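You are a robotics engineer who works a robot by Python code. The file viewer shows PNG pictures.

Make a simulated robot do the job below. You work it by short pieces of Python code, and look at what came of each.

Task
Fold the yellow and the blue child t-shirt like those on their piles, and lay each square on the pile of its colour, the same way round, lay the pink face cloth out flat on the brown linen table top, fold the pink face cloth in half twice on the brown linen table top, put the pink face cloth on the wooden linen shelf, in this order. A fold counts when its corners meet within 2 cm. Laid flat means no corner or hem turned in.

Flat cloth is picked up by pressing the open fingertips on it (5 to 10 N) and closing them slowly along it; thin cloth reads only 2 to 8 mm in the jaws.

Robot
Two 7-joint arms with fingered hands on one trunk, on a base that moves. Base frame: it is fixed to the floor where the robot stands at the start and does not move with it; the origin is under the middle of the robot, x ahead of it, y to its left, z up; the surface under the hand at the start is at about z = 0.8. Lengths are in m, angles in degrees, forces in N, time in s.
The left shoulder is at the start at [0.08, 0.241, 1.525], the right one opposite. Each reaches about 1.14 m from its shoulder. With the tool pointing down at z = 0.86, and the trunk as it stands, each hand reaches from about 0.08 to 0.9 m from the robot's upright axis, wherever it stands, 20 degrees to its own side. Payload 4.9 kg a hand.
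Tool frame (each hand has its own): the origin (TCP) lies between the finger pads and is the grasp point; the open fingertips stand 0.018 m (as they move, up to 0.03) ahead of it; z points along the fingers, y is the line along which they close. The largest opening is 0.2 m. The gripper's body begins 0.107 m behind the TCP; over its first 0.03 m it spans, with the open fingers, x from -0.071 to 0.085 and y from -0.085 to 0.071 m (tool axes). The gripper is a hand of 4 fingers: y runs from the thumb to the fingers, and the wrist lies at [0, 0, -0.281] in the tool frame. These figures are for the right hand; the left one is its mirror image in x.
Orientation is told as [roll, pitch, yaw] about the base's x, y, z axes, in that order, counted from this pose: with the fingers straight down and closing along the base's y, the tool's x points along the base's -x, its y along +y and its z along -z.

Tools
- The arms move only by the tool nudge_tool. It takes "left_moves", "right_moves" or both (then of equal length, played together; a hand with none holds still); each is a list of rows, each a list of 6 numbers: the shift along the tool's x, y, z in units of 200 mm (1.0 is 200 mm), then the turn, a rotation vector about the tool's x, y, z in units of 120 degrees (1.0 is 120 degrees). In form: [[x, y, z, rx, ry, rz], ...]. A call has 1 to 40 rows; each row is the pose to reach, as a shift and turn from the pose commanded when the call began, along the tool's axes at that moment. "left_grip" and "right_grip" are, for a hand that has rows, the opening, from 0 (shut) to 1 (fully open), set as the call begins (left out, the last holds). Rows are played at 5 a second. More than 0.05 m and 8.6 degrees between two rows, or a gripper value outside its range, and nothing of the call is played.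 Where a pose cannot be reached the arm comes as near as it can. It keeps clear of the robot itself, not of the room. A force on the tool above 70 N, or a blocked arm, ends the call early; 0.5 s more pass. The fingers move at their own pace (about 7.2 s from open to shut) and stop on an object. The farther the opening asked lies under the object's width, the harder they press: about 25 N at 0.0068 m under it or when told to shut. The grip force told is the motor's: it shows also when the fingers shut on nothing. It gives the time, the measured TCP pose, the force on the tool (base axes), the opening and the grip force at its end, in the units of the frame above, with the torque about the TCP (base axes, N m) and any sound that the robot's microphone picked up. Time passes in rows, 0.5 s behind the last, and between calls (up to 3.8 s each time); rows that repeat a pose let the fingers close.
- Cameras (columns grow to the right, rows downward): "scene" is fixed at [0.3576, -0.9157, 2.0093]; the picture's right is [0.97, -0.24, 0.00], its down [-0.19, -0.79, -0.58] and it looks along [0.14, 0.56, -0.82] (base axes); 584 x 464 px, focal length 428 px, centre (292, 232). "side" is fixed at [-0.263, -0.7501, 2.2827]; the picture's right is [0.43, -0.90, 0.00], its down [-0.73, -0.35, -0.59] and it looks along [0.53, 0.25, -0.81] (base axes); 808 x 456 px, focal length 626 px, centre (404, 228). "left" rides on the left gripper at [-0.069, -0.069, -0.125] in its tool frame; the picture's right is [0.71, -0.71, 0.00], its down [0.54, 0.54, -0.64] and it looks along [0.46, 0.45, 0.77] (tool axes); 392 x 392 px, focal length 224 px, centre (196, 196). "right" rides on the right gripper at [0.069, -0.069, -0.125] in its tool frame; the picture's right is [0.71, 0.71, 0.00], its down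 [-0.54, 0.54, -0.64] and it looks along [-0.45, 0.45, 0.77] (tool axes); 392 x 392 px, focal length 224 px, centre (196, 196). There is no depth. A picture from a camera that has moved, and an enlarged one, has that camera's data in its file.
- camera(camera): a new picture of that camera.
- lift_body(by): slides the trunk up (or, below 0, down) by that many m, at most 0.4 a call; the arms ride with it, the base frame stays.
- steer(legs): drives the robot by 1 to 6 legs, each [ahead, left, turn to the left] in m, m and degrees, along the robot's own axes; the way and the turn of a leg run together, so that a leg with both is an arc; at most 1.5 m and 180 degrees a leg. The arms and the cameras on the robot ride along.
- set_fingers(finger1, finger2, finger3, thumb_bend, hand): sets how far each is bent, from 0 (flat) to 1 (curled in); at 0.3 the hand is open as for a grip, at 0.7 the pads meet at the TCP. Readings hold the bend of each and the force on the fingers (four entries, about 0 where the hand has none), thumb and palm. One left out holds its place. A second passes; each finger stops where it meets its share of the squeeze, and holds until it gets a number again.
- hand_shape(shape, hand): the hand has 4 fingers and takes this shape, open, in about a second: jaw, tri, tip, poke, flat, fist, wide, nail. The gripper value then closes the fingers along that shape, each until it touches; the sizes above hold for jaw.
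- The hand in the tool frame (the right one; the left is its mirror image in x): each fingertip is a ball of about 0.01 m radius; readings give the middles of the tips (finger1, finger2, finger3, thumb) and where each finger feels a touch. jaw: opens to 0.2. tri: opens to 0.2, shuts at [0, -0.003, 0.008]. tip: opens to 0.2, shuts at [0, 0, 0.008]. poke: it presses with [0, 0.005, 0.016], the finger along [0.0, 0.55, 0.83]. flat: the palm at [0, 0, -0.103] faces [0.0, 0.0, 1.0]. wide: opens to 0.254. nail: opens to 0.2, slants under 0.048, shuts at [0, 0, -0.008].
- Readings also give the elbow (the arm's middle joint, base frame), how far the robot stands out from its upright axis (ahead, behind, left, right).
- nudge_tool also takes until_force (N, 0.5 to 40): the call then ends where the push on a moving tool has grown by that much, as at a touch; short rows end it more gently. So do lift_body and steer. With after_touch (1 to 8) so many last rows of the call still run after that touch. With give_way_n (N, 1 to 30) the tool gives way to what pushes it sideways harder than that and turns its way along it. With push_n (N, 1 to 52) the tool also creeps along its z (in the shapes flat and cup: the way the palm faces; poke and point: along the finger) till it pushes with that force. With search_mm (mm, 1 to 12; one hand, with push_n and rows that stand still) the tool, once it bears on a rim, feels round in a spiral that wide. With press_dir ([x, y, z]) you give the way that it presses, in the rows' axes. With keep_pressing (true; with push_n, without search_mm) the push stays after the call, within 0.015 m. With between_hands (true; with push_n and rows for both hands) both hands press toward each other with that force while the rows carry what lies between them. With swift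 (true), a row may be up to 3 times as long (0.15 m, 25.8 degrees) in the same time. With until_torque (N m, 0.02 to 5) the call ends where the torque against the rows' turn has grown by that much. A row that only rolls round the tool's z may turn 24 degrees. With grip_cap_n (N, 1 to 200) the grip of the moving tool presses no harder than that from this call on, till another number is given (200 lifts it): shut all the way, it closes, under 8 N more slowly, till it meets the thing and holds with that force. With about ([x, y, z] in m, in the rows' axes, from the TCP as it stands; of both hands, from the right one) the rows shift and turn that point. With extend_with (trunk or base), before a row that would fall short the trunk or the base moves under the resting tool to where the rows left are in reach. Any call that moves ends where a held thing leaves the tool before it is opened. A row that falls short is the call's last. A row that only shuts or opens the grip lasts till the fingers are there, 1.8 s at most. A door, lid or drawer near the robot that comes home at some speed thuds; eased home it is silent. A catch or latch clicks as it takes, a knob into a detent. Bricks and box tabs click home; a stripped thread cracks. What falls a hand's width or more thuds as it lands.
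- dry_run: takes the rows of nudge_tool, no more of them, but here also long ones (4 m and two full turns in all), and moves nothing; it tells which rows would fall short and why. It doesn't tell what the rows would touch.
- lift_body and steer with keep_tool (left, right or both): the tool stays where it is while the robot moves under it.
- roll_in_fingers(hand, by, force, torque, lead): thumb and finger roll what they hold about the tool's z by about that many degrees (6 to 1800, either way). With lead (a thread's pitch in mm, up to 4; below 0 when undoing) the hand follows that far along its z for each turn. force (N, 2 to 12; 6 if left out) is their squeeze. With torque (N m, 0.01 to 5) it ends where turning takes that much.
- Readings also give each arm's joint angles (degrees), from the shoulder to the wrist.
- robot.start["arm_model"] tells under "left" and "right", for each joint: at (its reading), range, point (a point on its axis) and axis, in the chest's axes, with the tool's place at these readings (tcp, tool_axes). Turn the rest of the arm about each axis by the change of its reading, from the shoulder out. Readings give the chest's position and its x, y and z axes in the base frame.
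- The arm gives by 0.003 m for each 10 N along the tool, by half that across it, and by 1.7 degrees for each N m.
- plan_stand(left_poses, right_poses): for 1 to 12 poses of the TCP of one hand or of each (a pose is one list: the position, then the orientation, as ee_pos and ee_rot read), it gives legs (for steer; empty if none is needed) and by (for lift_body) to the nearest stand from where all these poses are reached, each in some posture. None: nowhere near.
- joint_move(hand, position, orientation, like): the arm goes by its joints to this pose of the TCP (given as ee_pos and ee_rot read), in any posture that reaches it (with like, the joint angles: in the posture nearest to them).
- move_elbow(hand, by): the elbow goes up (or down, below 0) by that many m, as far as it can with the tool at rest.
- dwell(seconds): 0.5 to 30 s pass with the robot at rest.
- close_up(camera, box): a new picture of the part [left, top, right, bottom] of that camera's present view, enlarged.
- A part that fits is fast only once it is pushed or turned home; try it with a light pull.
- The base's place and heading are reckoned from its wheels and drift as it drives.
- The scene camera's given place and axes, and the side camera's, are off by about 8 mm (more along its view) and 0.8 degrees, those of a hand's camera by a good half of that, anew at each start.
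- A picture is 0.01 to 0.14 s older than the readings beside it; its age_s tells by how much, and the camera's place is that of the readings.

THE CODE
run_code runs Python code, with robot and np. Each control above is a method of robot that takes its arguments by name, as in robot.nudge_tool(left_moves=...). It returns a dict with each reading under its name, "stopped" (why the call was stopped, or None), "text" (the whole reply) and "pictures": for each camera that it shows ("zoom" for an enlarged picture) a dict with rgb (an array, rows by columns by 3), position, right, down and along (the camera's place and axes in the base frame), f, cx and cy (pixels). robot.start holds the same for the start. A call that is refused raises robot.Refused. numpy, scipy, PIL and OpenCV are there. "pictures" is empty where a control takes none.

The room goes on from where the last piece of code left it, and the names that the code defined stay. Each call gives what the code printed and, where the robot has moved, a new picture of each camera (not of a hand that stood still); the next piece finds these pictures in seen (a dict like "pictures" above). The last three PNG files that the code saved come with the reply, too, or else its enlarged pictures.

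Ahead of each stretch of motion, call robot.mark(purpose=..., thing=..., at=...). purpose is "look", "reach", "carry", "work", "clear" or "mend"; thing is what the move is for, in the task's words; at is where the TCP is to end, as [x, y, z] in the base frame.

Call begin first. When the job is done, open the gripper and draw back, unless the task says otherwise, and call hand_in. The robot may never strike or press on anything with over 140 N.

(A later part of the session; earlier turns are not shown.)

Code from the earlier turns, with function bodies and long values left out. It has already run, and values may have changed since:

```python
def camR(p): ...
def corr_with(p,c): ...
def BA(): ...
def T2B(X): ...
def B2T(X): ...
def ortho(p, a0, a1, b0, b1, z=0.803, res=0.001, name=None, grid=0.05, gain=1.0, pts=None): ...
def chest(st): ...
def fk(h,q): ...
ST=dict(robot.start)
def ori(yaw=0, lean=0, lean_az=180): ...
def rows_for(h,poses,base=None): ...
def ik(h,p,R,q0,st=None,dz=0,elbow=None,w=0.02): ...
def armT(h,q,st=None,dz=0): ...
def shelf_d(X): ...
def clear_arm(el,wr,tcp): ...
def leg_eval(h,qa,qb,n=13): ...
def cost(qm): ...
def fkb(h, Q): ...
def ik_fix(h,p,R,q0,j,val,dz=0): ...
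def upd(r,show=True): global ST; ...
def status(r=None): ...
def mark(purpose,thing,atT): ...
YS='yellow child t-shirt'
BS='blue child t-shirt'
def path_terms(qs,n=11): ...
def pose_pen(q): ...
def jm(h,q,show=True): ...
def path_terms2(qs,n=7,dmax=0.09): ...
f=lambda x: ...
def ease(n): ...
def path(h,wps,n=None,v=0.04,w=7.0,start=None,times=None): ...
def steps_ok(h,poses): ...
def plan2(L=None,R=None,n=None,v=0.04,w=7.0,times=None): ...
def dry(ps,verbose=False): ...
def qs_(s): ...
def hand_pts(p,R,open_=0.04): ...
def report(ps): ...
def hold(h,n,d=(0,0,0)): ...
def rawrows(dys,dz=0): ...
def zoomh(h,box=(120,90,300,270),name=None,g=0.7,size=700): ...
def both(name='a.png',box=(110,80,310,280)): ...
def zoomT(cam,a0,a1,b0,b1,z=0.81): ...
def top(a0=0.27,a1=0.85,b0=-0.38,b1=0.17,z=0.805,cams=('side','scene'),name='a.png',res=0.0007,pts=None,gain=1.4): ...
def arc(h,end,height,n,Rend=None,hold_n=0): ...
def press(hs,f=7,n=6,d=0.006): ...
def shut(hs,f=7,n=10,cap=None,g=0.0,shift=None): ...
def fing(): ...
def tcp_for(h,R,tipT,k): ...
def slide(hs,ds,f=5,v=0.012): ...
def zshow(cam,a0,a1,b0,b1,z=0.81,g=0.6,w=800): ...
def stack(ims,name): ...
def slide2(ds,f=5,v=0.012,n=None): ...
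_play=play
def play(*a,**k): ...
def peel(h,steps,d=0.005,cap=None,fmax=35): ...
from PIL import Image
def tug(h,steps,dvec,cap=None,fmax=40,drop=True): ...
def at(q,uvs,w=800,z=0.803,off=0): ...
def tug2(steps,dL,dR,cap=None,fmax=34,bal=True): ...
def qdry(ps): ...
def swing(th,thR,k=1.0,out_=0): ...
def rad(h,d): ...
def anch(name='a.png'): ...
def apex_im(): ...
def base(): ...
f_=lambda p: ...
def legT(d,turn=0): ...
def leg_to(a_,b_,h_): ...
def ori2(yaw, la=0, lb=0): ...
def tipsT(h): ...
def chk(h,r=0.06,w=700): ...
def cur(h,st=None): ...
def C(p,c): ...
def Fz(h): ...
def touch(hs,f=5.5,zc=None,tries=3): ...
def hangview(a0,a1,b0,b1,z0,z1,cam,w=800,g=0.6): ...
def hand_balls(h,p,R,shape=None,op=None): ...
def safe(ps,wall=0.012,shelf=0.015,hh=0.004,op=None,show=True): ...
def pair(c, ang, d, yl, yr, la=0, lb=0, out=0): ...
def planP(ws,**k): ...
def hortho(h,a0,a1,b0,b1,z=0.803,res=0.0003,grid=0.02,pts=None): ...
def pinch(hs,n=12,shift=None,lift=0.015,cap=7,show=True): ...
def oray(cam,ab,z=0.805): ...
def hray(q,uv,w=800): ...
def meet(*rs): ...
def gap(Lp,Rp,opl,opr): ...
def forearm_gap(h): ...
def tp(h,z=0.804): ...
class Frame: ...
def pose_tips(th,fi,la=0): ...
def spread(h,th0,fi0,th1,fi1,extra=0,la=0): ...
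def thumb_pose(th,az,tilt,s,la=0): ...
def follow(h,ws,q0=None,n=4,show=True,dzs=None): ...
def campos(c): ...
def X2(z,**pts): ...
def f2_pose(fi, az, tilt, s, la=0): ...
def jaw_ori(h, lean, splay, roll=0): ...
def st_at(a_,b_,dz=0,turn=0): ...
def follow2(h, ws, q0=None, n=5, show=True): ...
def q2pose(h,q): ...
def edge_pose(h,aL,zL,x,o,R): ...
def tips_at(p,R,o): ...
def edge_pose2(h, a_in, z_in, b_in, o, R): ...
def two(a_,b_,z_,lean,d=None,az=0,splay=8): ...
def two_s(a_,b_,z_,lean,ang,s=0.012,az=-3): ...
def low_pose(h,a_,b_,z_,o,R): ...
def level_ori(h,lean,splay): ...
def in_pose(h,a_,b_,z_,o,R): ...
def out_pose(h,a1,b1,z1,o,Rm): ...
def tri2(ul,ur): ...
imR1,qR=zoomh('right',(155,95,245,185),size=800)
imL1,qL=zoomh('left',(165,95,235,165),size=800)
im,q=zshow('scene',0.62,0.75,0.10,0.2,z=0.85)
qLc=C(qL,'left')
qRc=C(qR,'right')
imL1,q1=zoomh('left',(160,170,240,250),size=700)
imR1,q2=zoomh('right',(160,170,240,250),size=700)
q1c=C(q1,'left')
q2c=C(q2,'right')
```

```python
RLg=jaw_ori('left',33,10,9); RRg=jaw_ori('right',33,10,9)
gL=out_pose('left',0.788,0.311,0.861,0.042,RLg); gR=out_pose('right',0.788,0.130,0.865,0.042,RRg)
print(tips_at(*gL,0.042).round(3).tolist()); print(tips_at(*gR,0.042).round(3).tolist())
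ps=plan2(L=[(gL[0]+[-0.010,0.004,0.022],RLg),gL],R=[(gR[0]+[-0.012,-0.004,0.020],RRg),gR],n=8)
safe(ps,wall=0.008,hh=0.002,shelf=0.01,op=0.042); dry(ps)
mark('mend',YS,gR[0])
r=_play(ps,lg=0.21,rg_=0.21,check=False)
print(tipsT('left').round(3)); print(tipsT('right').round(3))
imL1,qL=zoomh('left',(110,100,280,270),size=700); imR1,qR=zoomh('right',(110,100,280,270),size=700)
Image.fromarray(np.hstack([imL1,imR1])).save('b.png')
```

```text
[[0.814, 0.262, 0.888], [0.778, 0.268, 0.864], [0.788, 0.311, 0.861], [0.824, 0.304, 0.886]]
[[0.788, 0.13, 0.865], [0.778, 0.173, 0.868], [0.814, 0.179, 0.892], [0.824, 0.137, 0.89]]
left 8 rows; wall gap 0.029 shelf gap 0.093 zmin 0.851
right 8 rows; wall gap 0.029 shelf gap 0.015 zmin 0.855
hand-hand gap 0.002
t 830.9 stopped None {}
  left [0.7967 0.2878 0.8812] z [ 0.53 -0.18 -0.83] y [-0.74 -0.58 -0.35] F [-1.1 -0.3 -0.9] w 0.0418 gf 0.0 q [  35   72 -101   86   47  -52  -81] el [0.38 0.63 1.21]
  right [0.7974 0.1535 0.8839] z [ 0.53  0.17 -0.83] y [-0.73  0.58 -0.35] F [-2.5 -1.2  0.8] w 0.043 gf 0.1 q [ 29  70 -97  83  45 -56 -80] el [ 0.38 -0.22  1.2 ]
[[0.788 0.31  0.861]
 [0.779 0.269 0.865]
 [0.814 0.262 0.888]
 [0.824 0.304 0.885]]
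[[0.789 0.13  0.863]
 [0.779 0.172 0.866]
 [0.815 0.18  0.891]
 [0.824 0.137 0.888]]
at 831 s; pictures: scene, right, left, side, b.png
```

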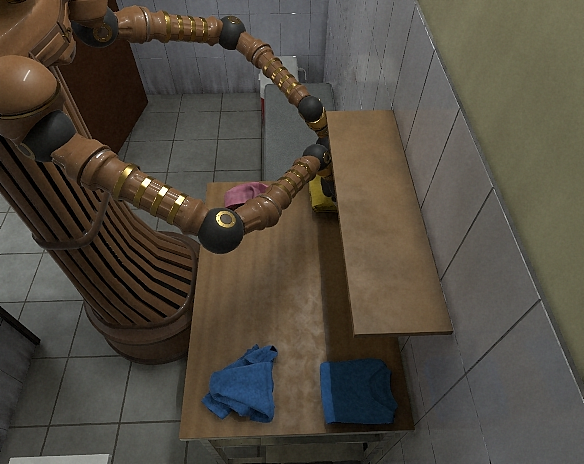

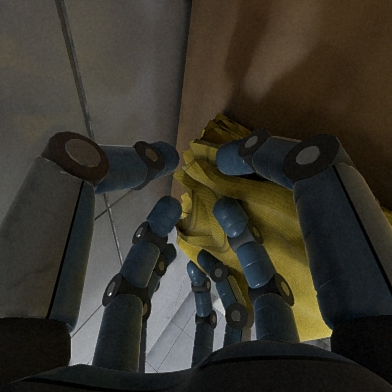

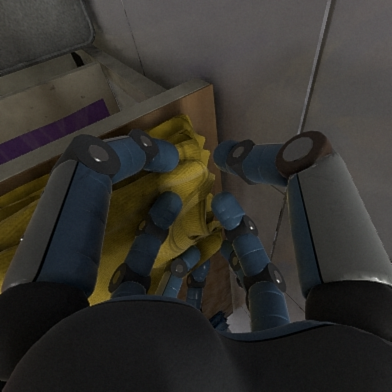

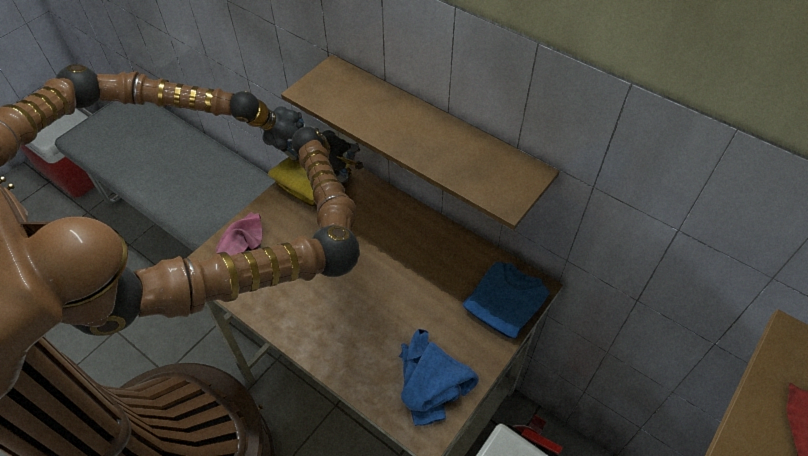

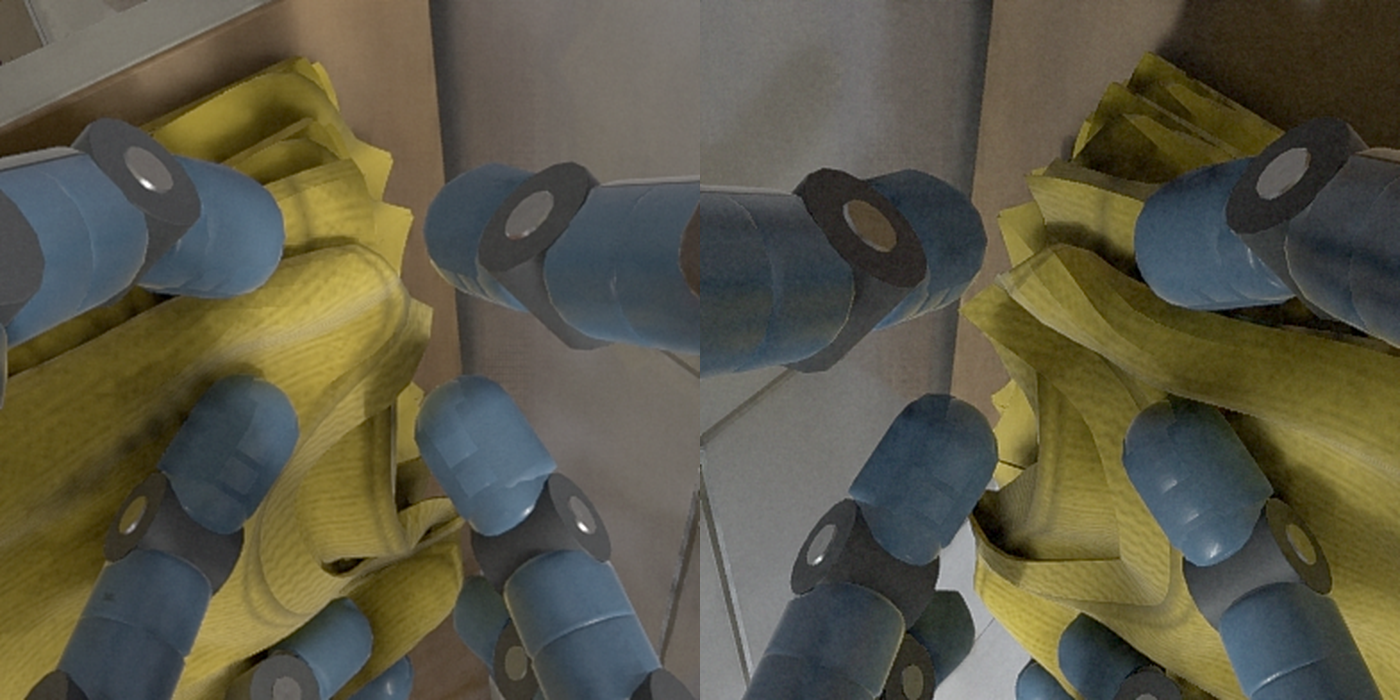

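```python
def sclose(ex,inn=0.003,o=0.042,n=12):
    ps={}
    for h,e in ex.items():
        sg=1 if h=='left' else -1
        p,Rm=cur(h); T0=tips_at(p,Rm,o); T1=tips_at(p,Rm,0.004); low=np.argsort(T0[:,2])[:2]
        d=(T0[low].mean(0)-T1[low].mean(0)); d[0]*=0.6; d[1]=-sg*inn; d[2]+=e
        ps[h]=[(p+d*min(1,(k+1)/7),Rm) for k in range(n)]
    return ps
ps=sclose({'left':-0.003,'right':-0.0005},n=11)
for h in ps:
    p,Rm=ps[h][-1]; ps[h]+=[(p+np.array([-0.008,0,0.022])*(k+1)/4,Rm) for k in range(4)]
safe(ps,wall=0.008,hh=0.001,shelf=0.006,op=0.02)
r=_play(ps,lg=0,rg_=0,check=False,grip_cap_n=8); fing()
imL1,qL=zoomh('left',(90,80,290,280),size=700); imR1,qR=zoomh('right',(110,80,310,280),size=700)
Image.fromarray(np.hstack([imL1,imR1])).save('b.png')
```

```text
left 15 rows; wall gap 0.035 shelf gap 0.092 zmin 0.845
right 15 rows; wall gap 0.035 shelf gap 0.020 zmin 0.851
hand-hand gap 0.004
t 834.4 stopped None {}
  left [0.7819 0.2852 0.8927] z [ 0.53 -0.17 -0.83] y [-0.74 -0.58 -0.35] F [ 0.2 -0.1 -2.2] w 0.0 gf 7.8 q [  36   73 -101   89   47  -54  -79] el [0.37 0.64 1.22]
  right [0.7826 0.156  0.898 ] z [ 0.54  0.17 -0.83] y [-0.73  0.58 -0.35] F [ 0.6  0.5 -0.9] w 0.0 gf 8.1 q [ 30  71 -98  87  44 -58 -78] el [ 0.38 -0.23  1.21]
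  left ff [0.0, 0.0, 0.0, 0.1, 0.1, 0.0] tips [[-14, -3, 12], [1, 8, 12], [11, 0, 14], [1, -8, 12]]
  right ff [0.0, 0.1, 0.0, 0.0, 0.0, 0.1] tips [[10, -2, 13], [-2, 13, 14], [-8, 0, 12], [0, -11, 12]]
at 834 s; pictures: scene, right, left, side, b.png
```

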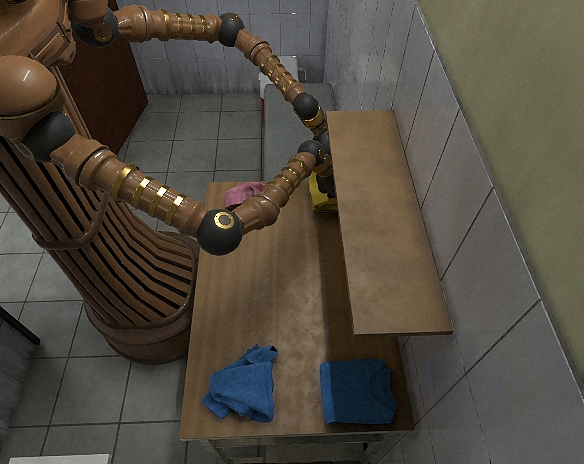

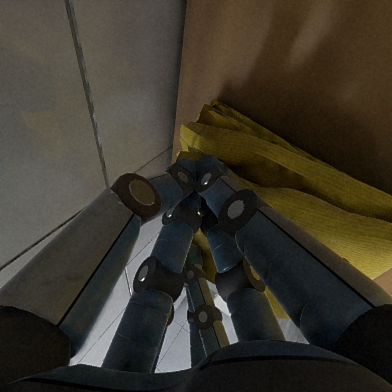

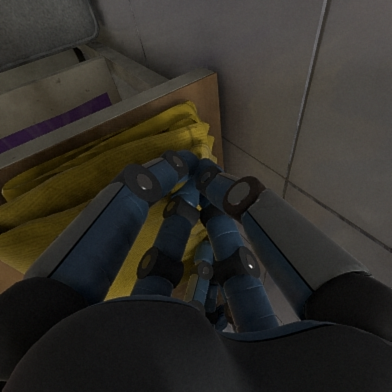

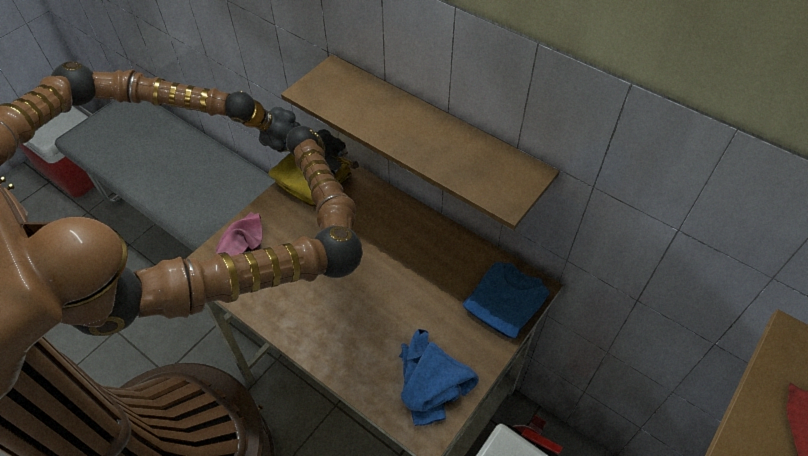

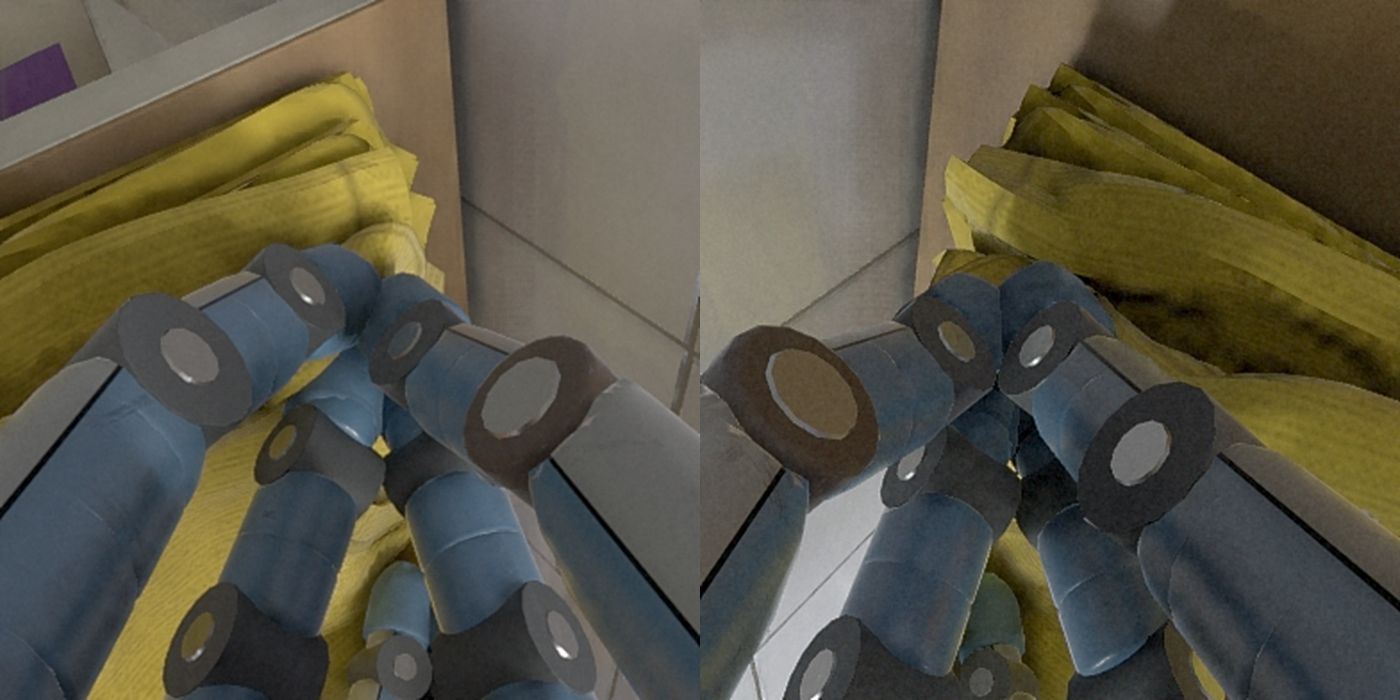

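```python
pl,Rl=cur('left'); pr,Rr=cur('right')
ps=plan2(L=[(pl+[-0.04,0.002,0.04],jaw_ori('left',36,10,9))],R=[(pr+[-0.04,-0.002,0.036],jaw_ori('right',36,10,9))],n=6)
safe(ps,wall=0.008,hh=0.001,shelf=0.008)
r=_play(ps,check=False); fing()
imL1,qL=zoomh('left',(100,80,260,240),size=700); imR1,qR=zoomh('right',(130,80,290,240),size=700)
Image.fromarray(np.hstack([imL1,imR1])).save('b.png')
top(0.58,0.89,0.08,0.37,z=0.85,name='a.png',res=0.00042,cams=('side',))
```

```text
left 6 rows; wall gap 0.058 shelf gap 0.093 zmin 0.874
right 6 rows; wall gap 0.057 shelf gap 0.023 zmin 0.879
hand-hand gap 0.008
t 838.3 stopped None {}
  left [0.7418 0.287  0.9326] z [ 0.58 -0.17 -0.8 ] y [-0.71 -0.58 -0.4 ] F [-0.9  0.8 -2.5] w 0.0 gf 8.1 q [  41   74 -101  101   40  -59  -73] el [0.35 0.68 1.23]
  right [0.7423 0.1544 0.934 ] z [ 0.57  0.18 -0.8 ] y [-0.72  0.58 -0.39] F [-0.2 -1.3 -1. ] w 0.0 gf 8.1 q [ 35  71 -98  99  39 -62 -73] el [ 0.37 -0.26  1.21]
  left ff [0.0, 0.0, 0.0, 0.0, 0.0, 0.1] tips [[-14, -3, 12], [1, 8, 12], [11, 0, 14], [1, -8, 12]]
  right ff [0.1, 0.0, 0.0, 0.0, 0.0, 0.0] tips [[10, -2, 13], [-2, 13, 14], [-8, 0, 12], [0, -11, 12]]
at 839 s; pictures: scene, right, left, side, b.png, a.png
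```

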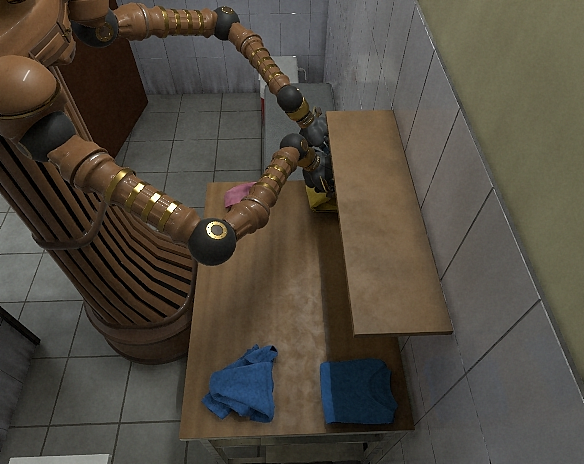

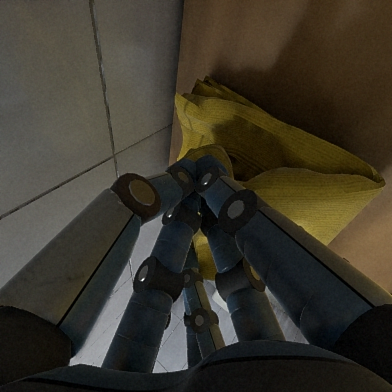

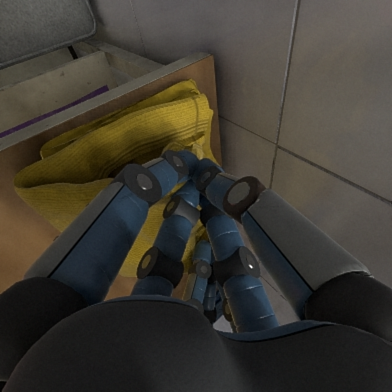

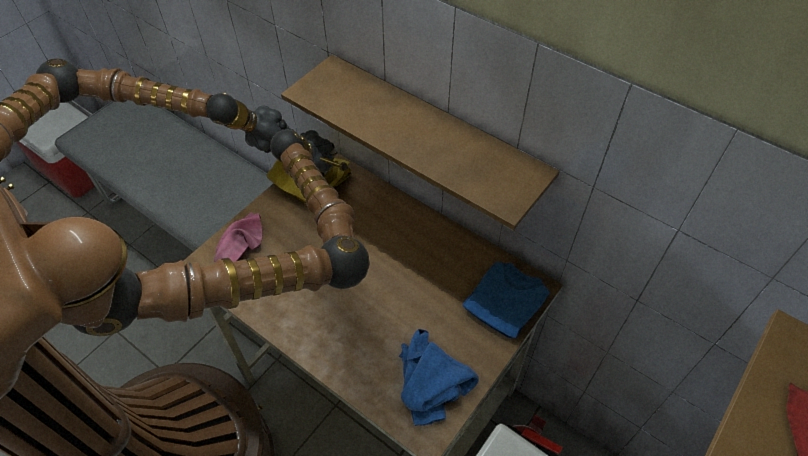

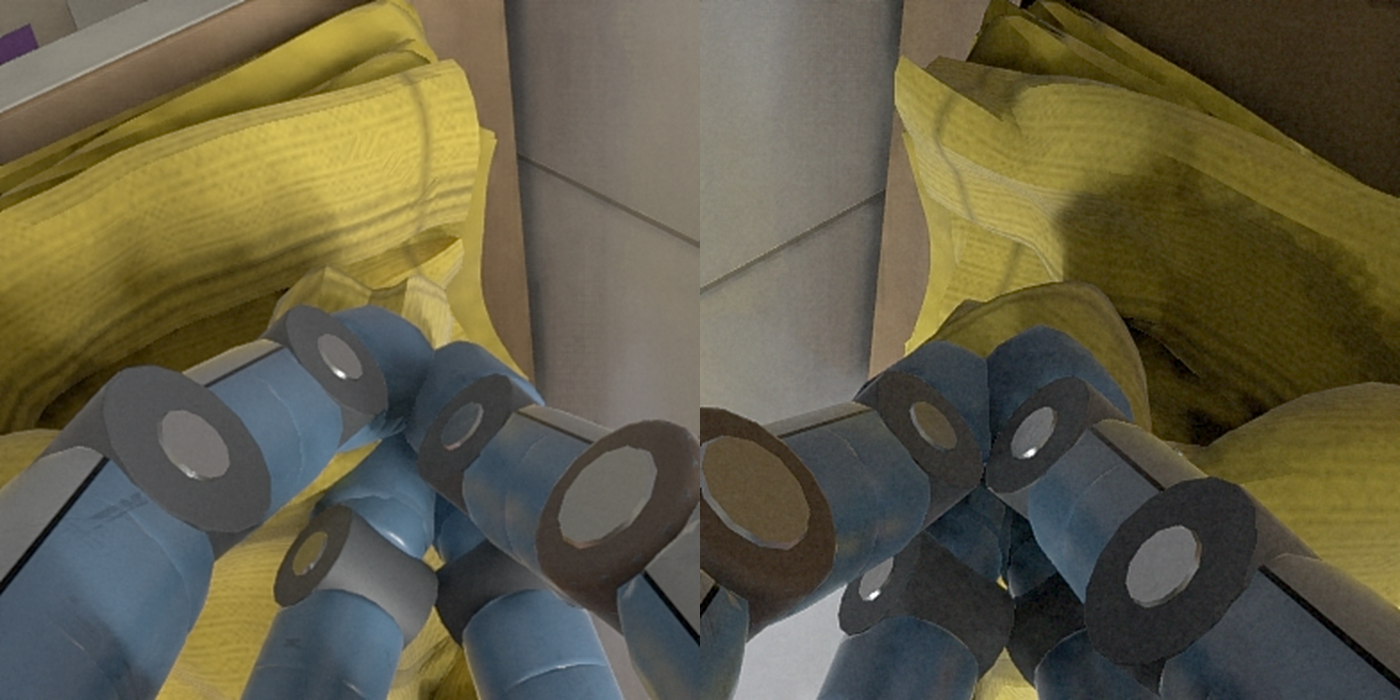

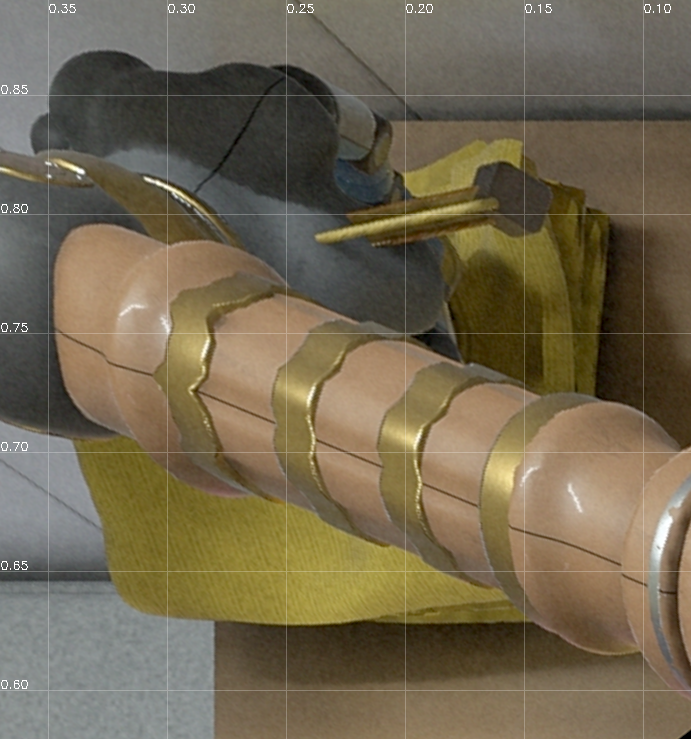

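```python
imR1,qR=zoomh('right',(165,85,245,165),size=800,g=0.6)
Image.fromarray(imR1).save('b.png')
a1_=hortho('left',0.70,0.86,0.20,0.34,z=0.85,res=0.0002); b1_=hortho('right',0.70,0.86,0.10,0.24,z=0.85,res=0.0002)
Image.fromarray(np.hstack([a1_,b1_])).save('c.png')
im,q=zshow('side',0.76,0.86,0.11,0.22,z=0.85); Image.fromarray(im).save('a.png')
```

```text
at 843 s; pictures: b.png, c.png, a.png
```

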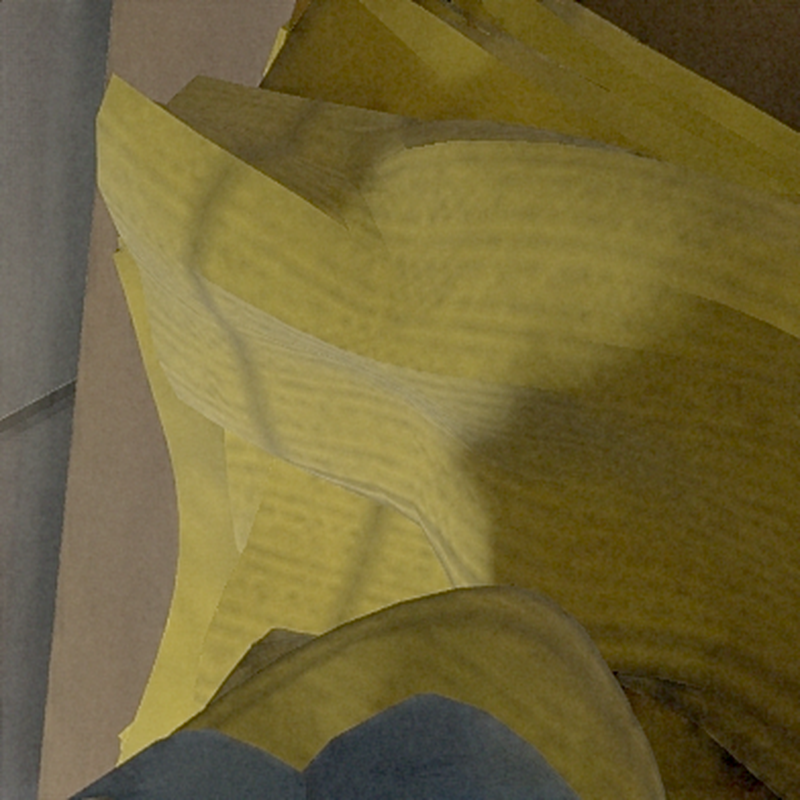

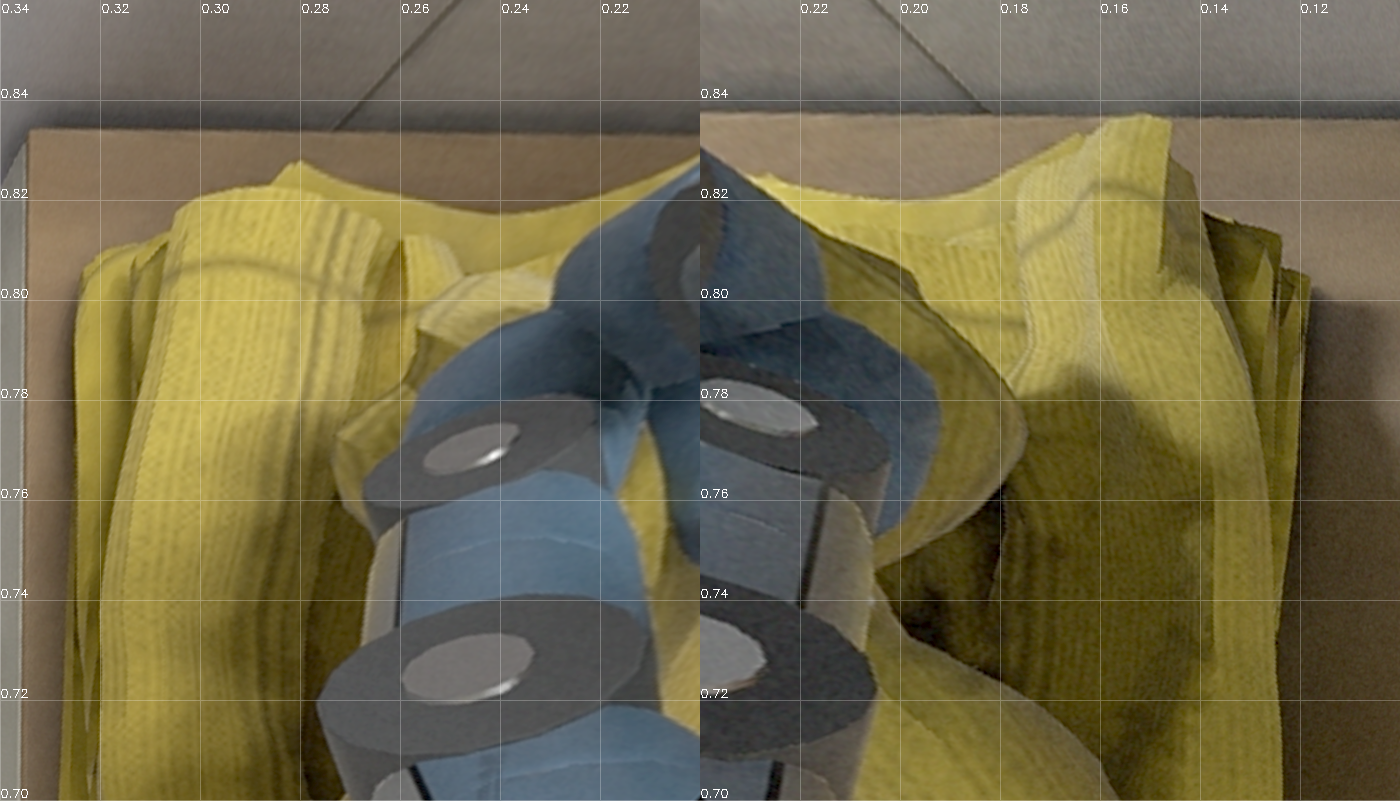

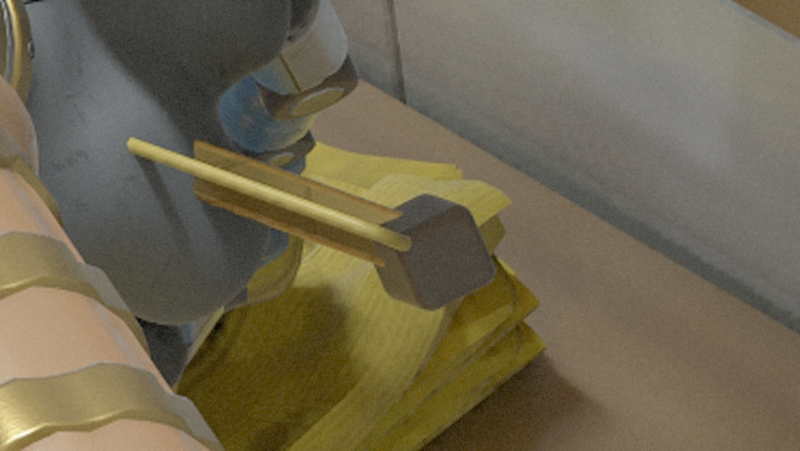

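```python
RL1=jaw_ori('left',35,10,9); RR1=jaw_ori('right',35,10,9)
Lw=[(np.array([0.782,0.288,0.910]),jaw_ori('left',37,10,9)),(np.array([0.798,0.289,0.888]),RL1),(np.array([0.798,0.289,0.875]),RL1)]
Rw=[(np.array([0.785,0.153,0.911]),jaw_ori('right',37,10,9)),(np.array([0.802,0.153,0.890]),RR1),(np.array([0.802,0.153,0.878]),RR1)]
ps=plan2(L=Lw,R=Rw,n=10)
safe(ps,wall=0.008,hh=0.002,shelf=0.008); dry(ps)
mark('work',YS,Rw[-1][0])
r=_play(ps,check=False,show=False)
mark('clear',YS,[0.60,0.08,0.97])
ps={}
for h,sg,w_ in(('left',1,Lw),('right',-1,Rw)):
    p0_,Rm=w_[-1]
    ps[h]=[(p0_,Rm)]*5+path(h,[(p0_+[-0.008,0,0.024],Rm),(np.array([0.735,0.222+sg*0.10,0.94]),jaw_ori(h,33,10,0))],n=8,start=(p0_,Rm))
safe(ps,wall=0.008,hh=0.002,shelf=0.008,op=0.034)
r=_play(ps,lg=0.17,rg_=0.17,check=False)
imL1,qL=zoomh('left',(90,70,300,280),size=750); imR1,qR=zoomh('right',(90,70,300,280),size=750)
Image.fromarray(np.hstack([imL1,imR1])).save('b.png')
top(0.58,0.89,0.08,0.37,z=0.85,name='a.png',res=0.00042,cams=('side',))
```

```text
left 10 rows; wall gap 0.039 shelf gap 0.097 zmin 0.851
right 10 rows; wall gap 0.035 shelf gap 0.024 zmin 0.854
hand-hand gap 0.011
left 13 rows; wall gap 0.031 shelf gap 0.095 zmin 0.846
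right 13 rows; wall gap 0.027 shelf gap 0.016 zmin 0.849
hand-hand gap 0.007
t 852.1 stopped None {}
  left [0.7346 0.3214 0.94  ] z [ 0.54 -0.17 -0.83] y [-0.66 -0.7  -0.28] F [-0.6 -1.4 -1.6] w 0.0346 gf 0.0 q [ 45  73 -99 102  46 -60 -70] el [0.34 0.7  1.23]
  right [0.7352 0.1217 0.9399] z [ 0.53  0.18 -0.83] y [-0.66  0.7  -0.28] F [-1.3  0.7 -0.8] w 0.0334 gf 0.0 q [ 38  71 -96 100  44 -64 -69] el [ 0.35 -0.28  1.21]
at 852 s; pictures: scene, right, left, side, b.png, a.png
```

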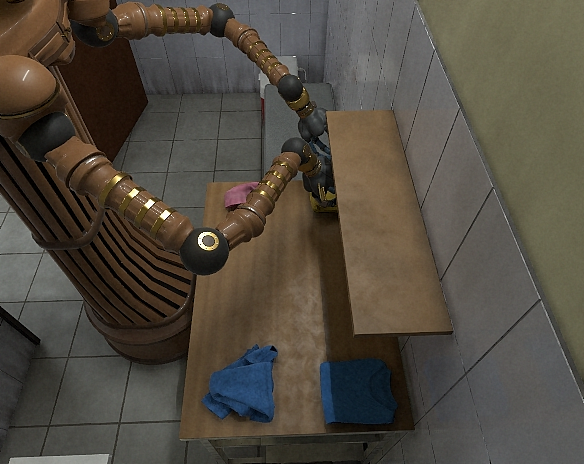

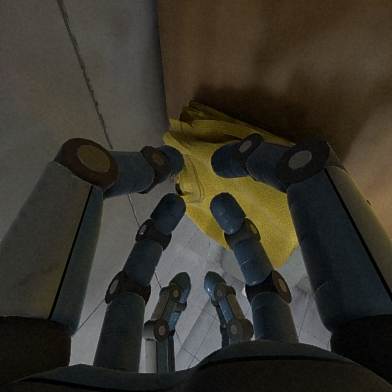

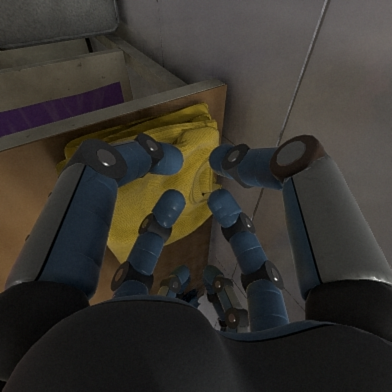

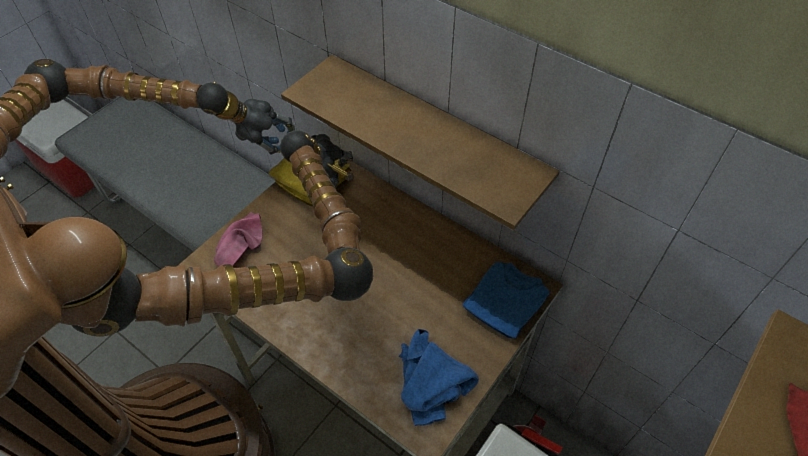

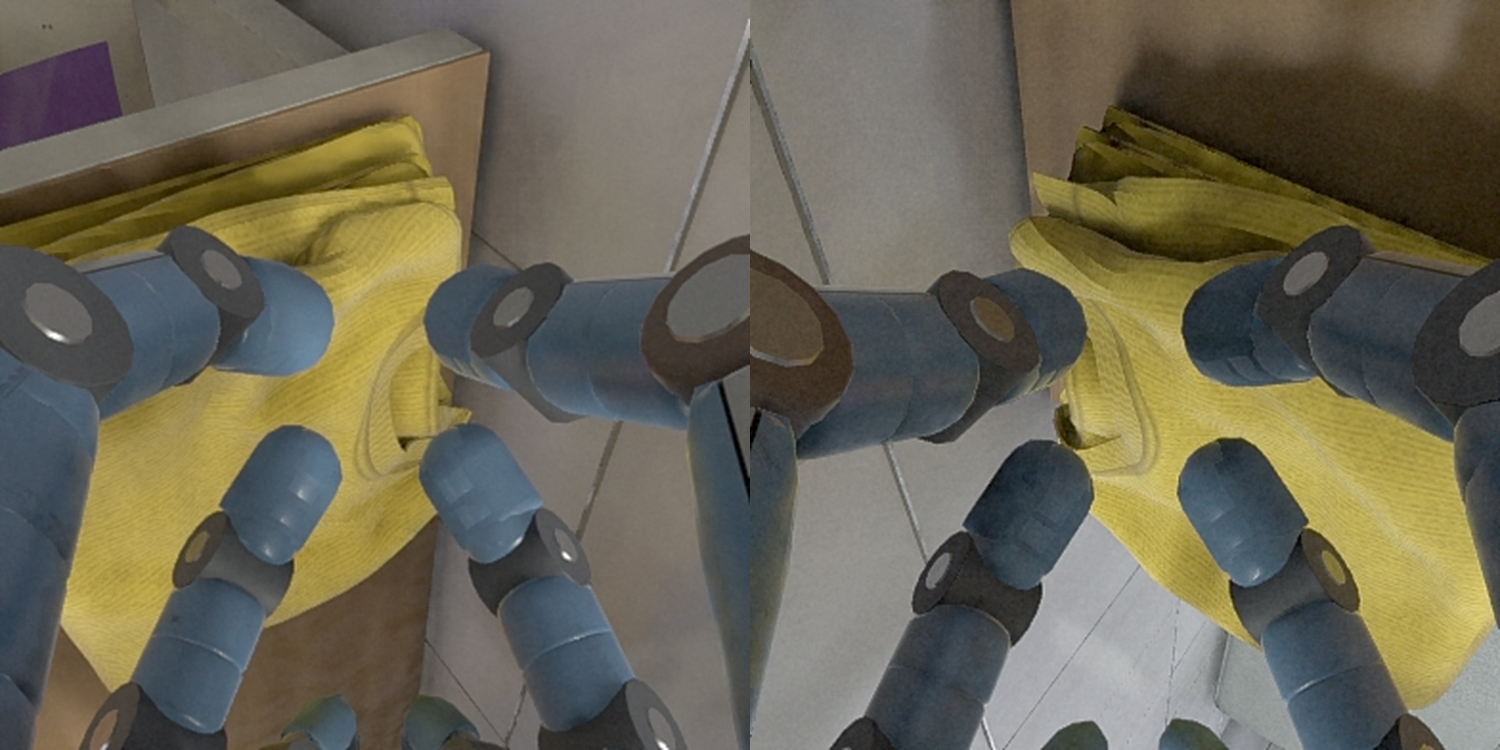

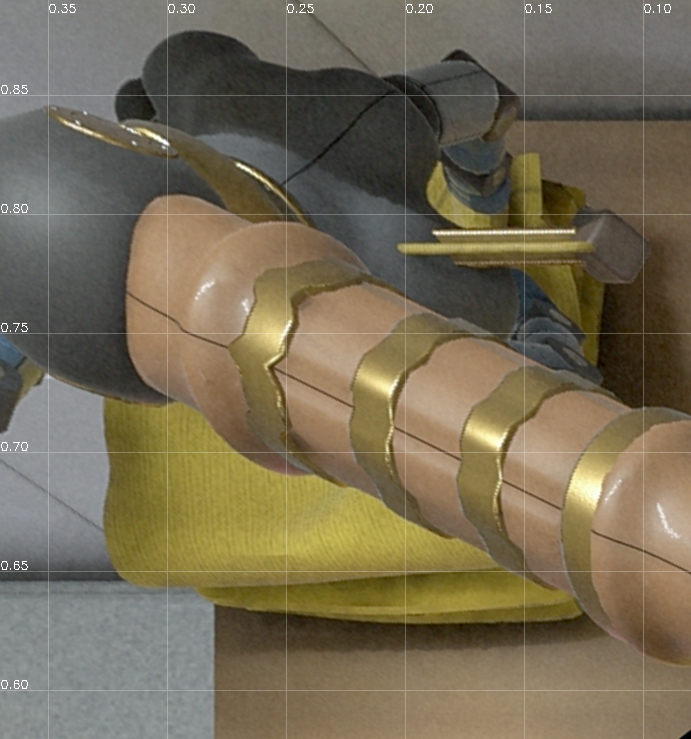

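```python
top(0.27,0.60,-0.60,-0.28,z=0.81,name='a.png',res=0.00045,gain=1.9)
im,q=zshow('scene',0.29,0.56,-0.57,-0.32,z=0.81,g=0.55,w=1000); Image.fromarray(im).save('b.png')
im,q=zshow('side',0.29,0.56,-0.57,-0.32,z=0.81,g=0.55,w=1000); Image.fromarray(im).save('c.png')
print(base())
```

```text
(np.float64(-0.081), np.float64(0.192), -0.3)
at 852 s; pictures: a.png, b.png, c.png
```

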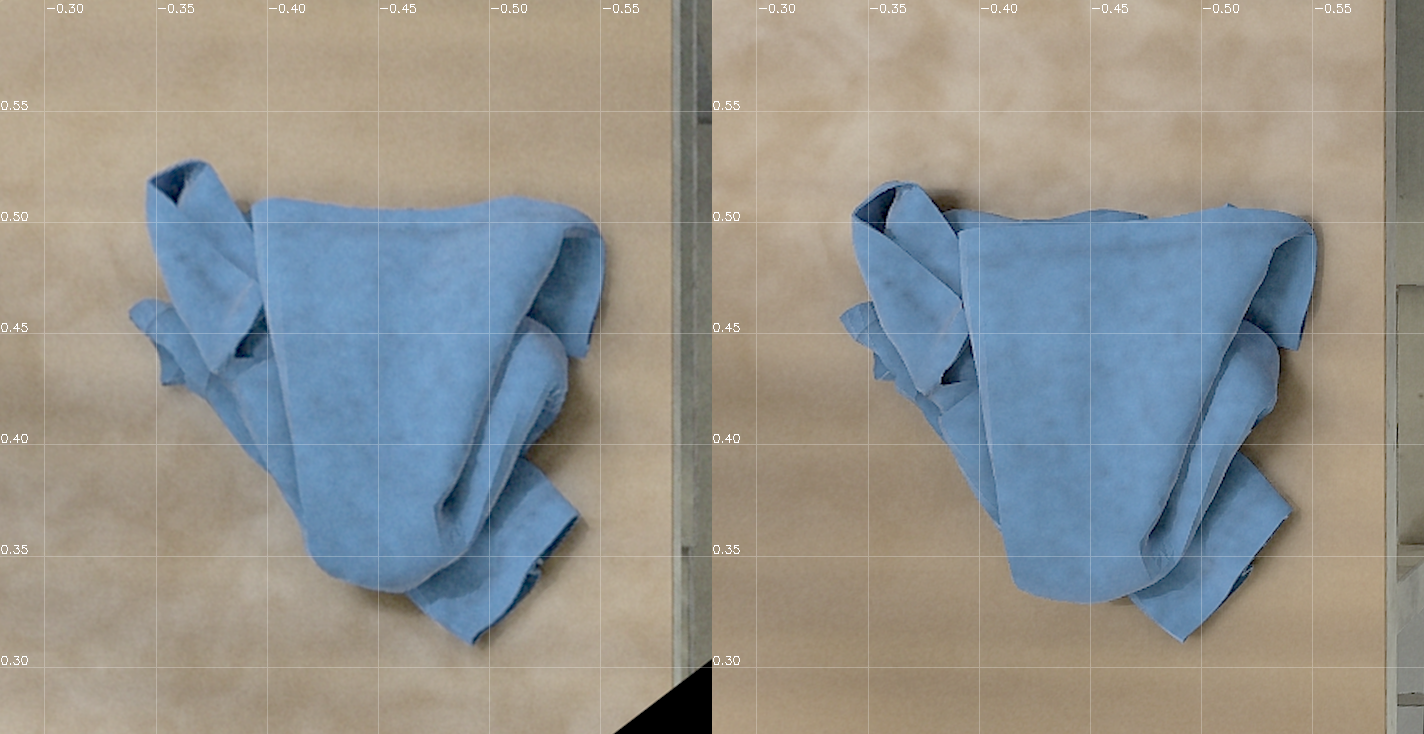

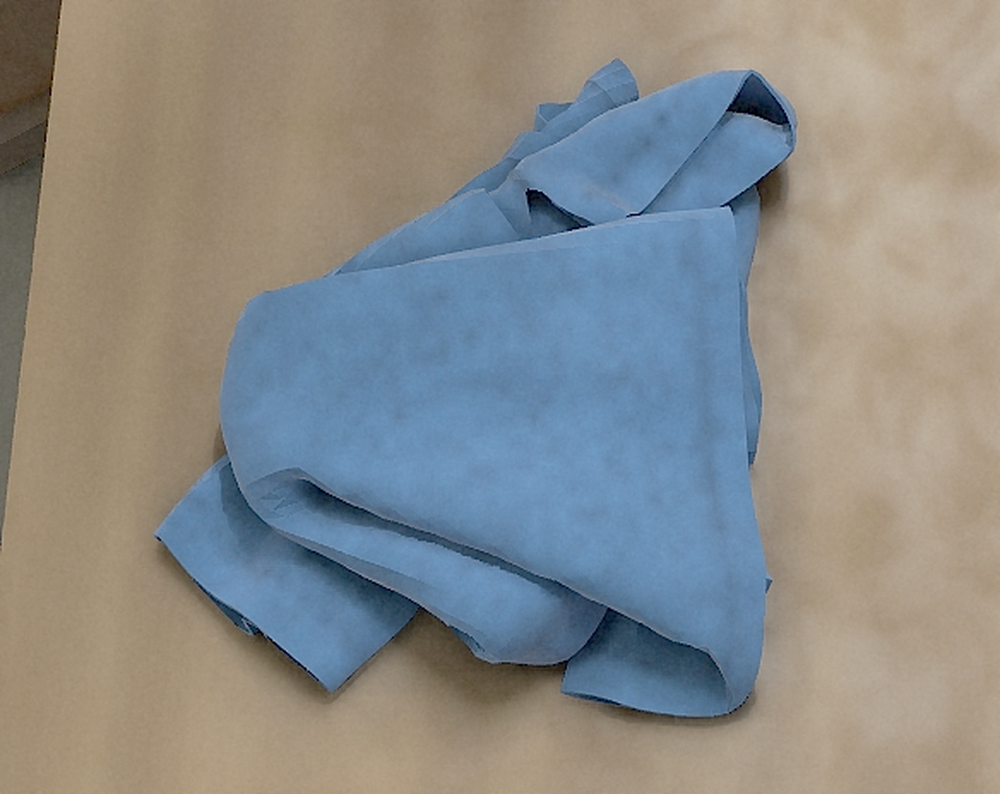

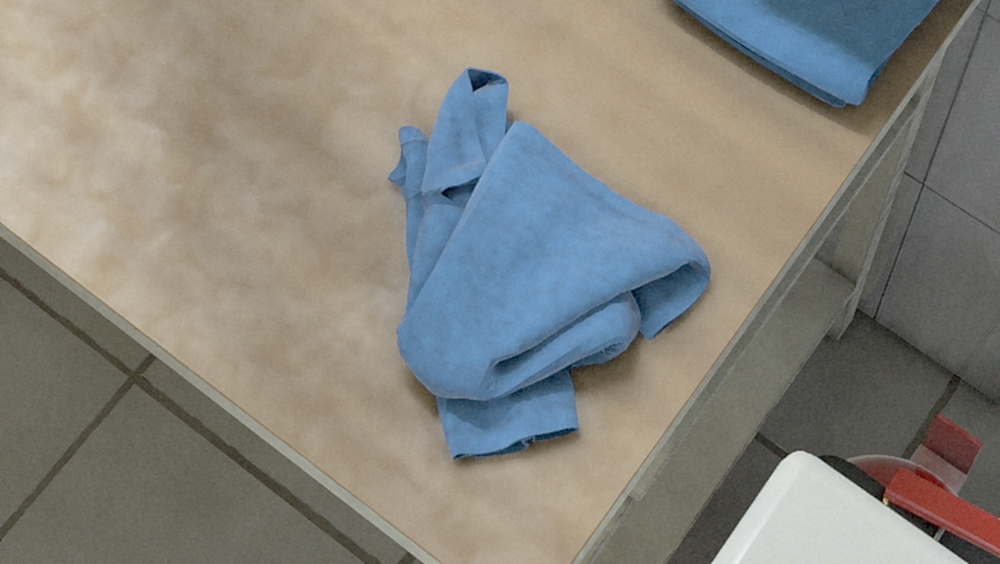

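```python
def XO(s_,c_,z=0.81): return meet(oray('side',s_,z),oray('scene',c_,z))
for nm,s_,c_ in(('A',(0.508,-0.3935),(0.496,-0.3905)),('B',(0.439,-0.543),(0.442,-0.543)),('curl',(0.495,-0.533),(0.489,-0.532)),('slv',(0.519,-0.347),(0.504,-0.343)),('cuffA',(0.431,-0.376),(0.422,-0.375)),('cuffR',(0.311,-0.493),(0.312,-0.492)),('knob',(0.457,-0.338),(0.456,-0.338)),('near',(0.346,-0.421),(0.336,-0.416))):
    p_,e_=XO(s_,c_); print(nm,p_,e_)
```

```text
A [ 0.4969 -0.4005  0.8372] [0.0003, 0.0003]
B [ 0.4414 -0.5417  0.8034] [0.0002, 0.0002]
curl [ 0.4896 -0.5353  0.8236] [0.0001, 0.0001]
slv [ 0.5049 -0.3569  0.8439] [0.0003, 0.0003]
cuffA [ 0.424  -0.3818  0.8293] [0.0004, 0.0004]
cuffR [ 0.3116 -0.4921  0.8082] [0.0006, 0.0006]
knob [ 0.4562 -0.3388  0.8121] [0.0001, 0.0001]
near [ 0.3396 -0.4251  0.8324] [0.0015, 0.0015]
at 852 s; pictures: none, as the robot has not moved
```

```python
mark('reach',BS,[0.49,-0.40,0.93])
ps=plan2(L=[(np.array([0.64,0.29,0.965]),ori2(135,-20,5))],R=[(np.array([0.60,-0.08,0.975]),ori2(45,-20,-5))],v=0.045)
safe(ps); r=_play(ps,show=False)
upd(robot.hand_shape(shape='tip',hand='left'),False); upd(robot.hand_shape(shape='tip',hand='right'),False)
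print(ST['left_shape'],ST['right_shape'])
ps=plan2(L=[(np.array([0.58,0.03,0.945]),ori2(135,-5,5))],R=[(np.array([0.46,-0.24,1.02]),ori2(45,-5,-5))],v=0.045)
safe(ps); r=_play(ps,lg=0.25,rg_=0.25)
top(0.58,0.89,0.08,0.37,z=0.85,name='a.png',res=0.00042,cams=('side',))
print(leg_to(-0.16,-0.20,0))
```

```text
left 7 rows; wall gap 0.106 shelf gap 0.069 zmin 0.913
right 7 rows; wall gap 0.110 shelf gap 0.045 zmin 0.914
hand-hand gap 0.101
tip tip
left 8 rows; wall gap 0.134 shelf gap 0.062 zmin 0.918
right 8 rows; wall gap 0.181 shelf gap 0.084 zmin 0.931
hand-hand gap 0.102
t 858.1 stopped None {}
  left [0.581  0.03   0.9446] z [ 0.09 -0.09 -0.99] y [-0.7  -0.71 -0.  ] F [-1.   0.9 -1.3] w 0.0686 gf 0.1 q [  8  75 -90  88  71 -83 -54] el [0.44 0.45 1.25]
  right [ 0.4602 -0.24    1.0202] z [ 0.08  0.09 -0.99] y [-0.71  0.71  0.  ] F [-0.7  0.4 -0.4] w 0.0674 gf 0.1 q [ 85  86 -95 123  84 -81 -97] el [ 0.08 -0.49  1.32]
[-0.07797356591392722, -0.3922059259407373, 0.3]
at 858 s; pictures: scene, right, left, side, a.png
```

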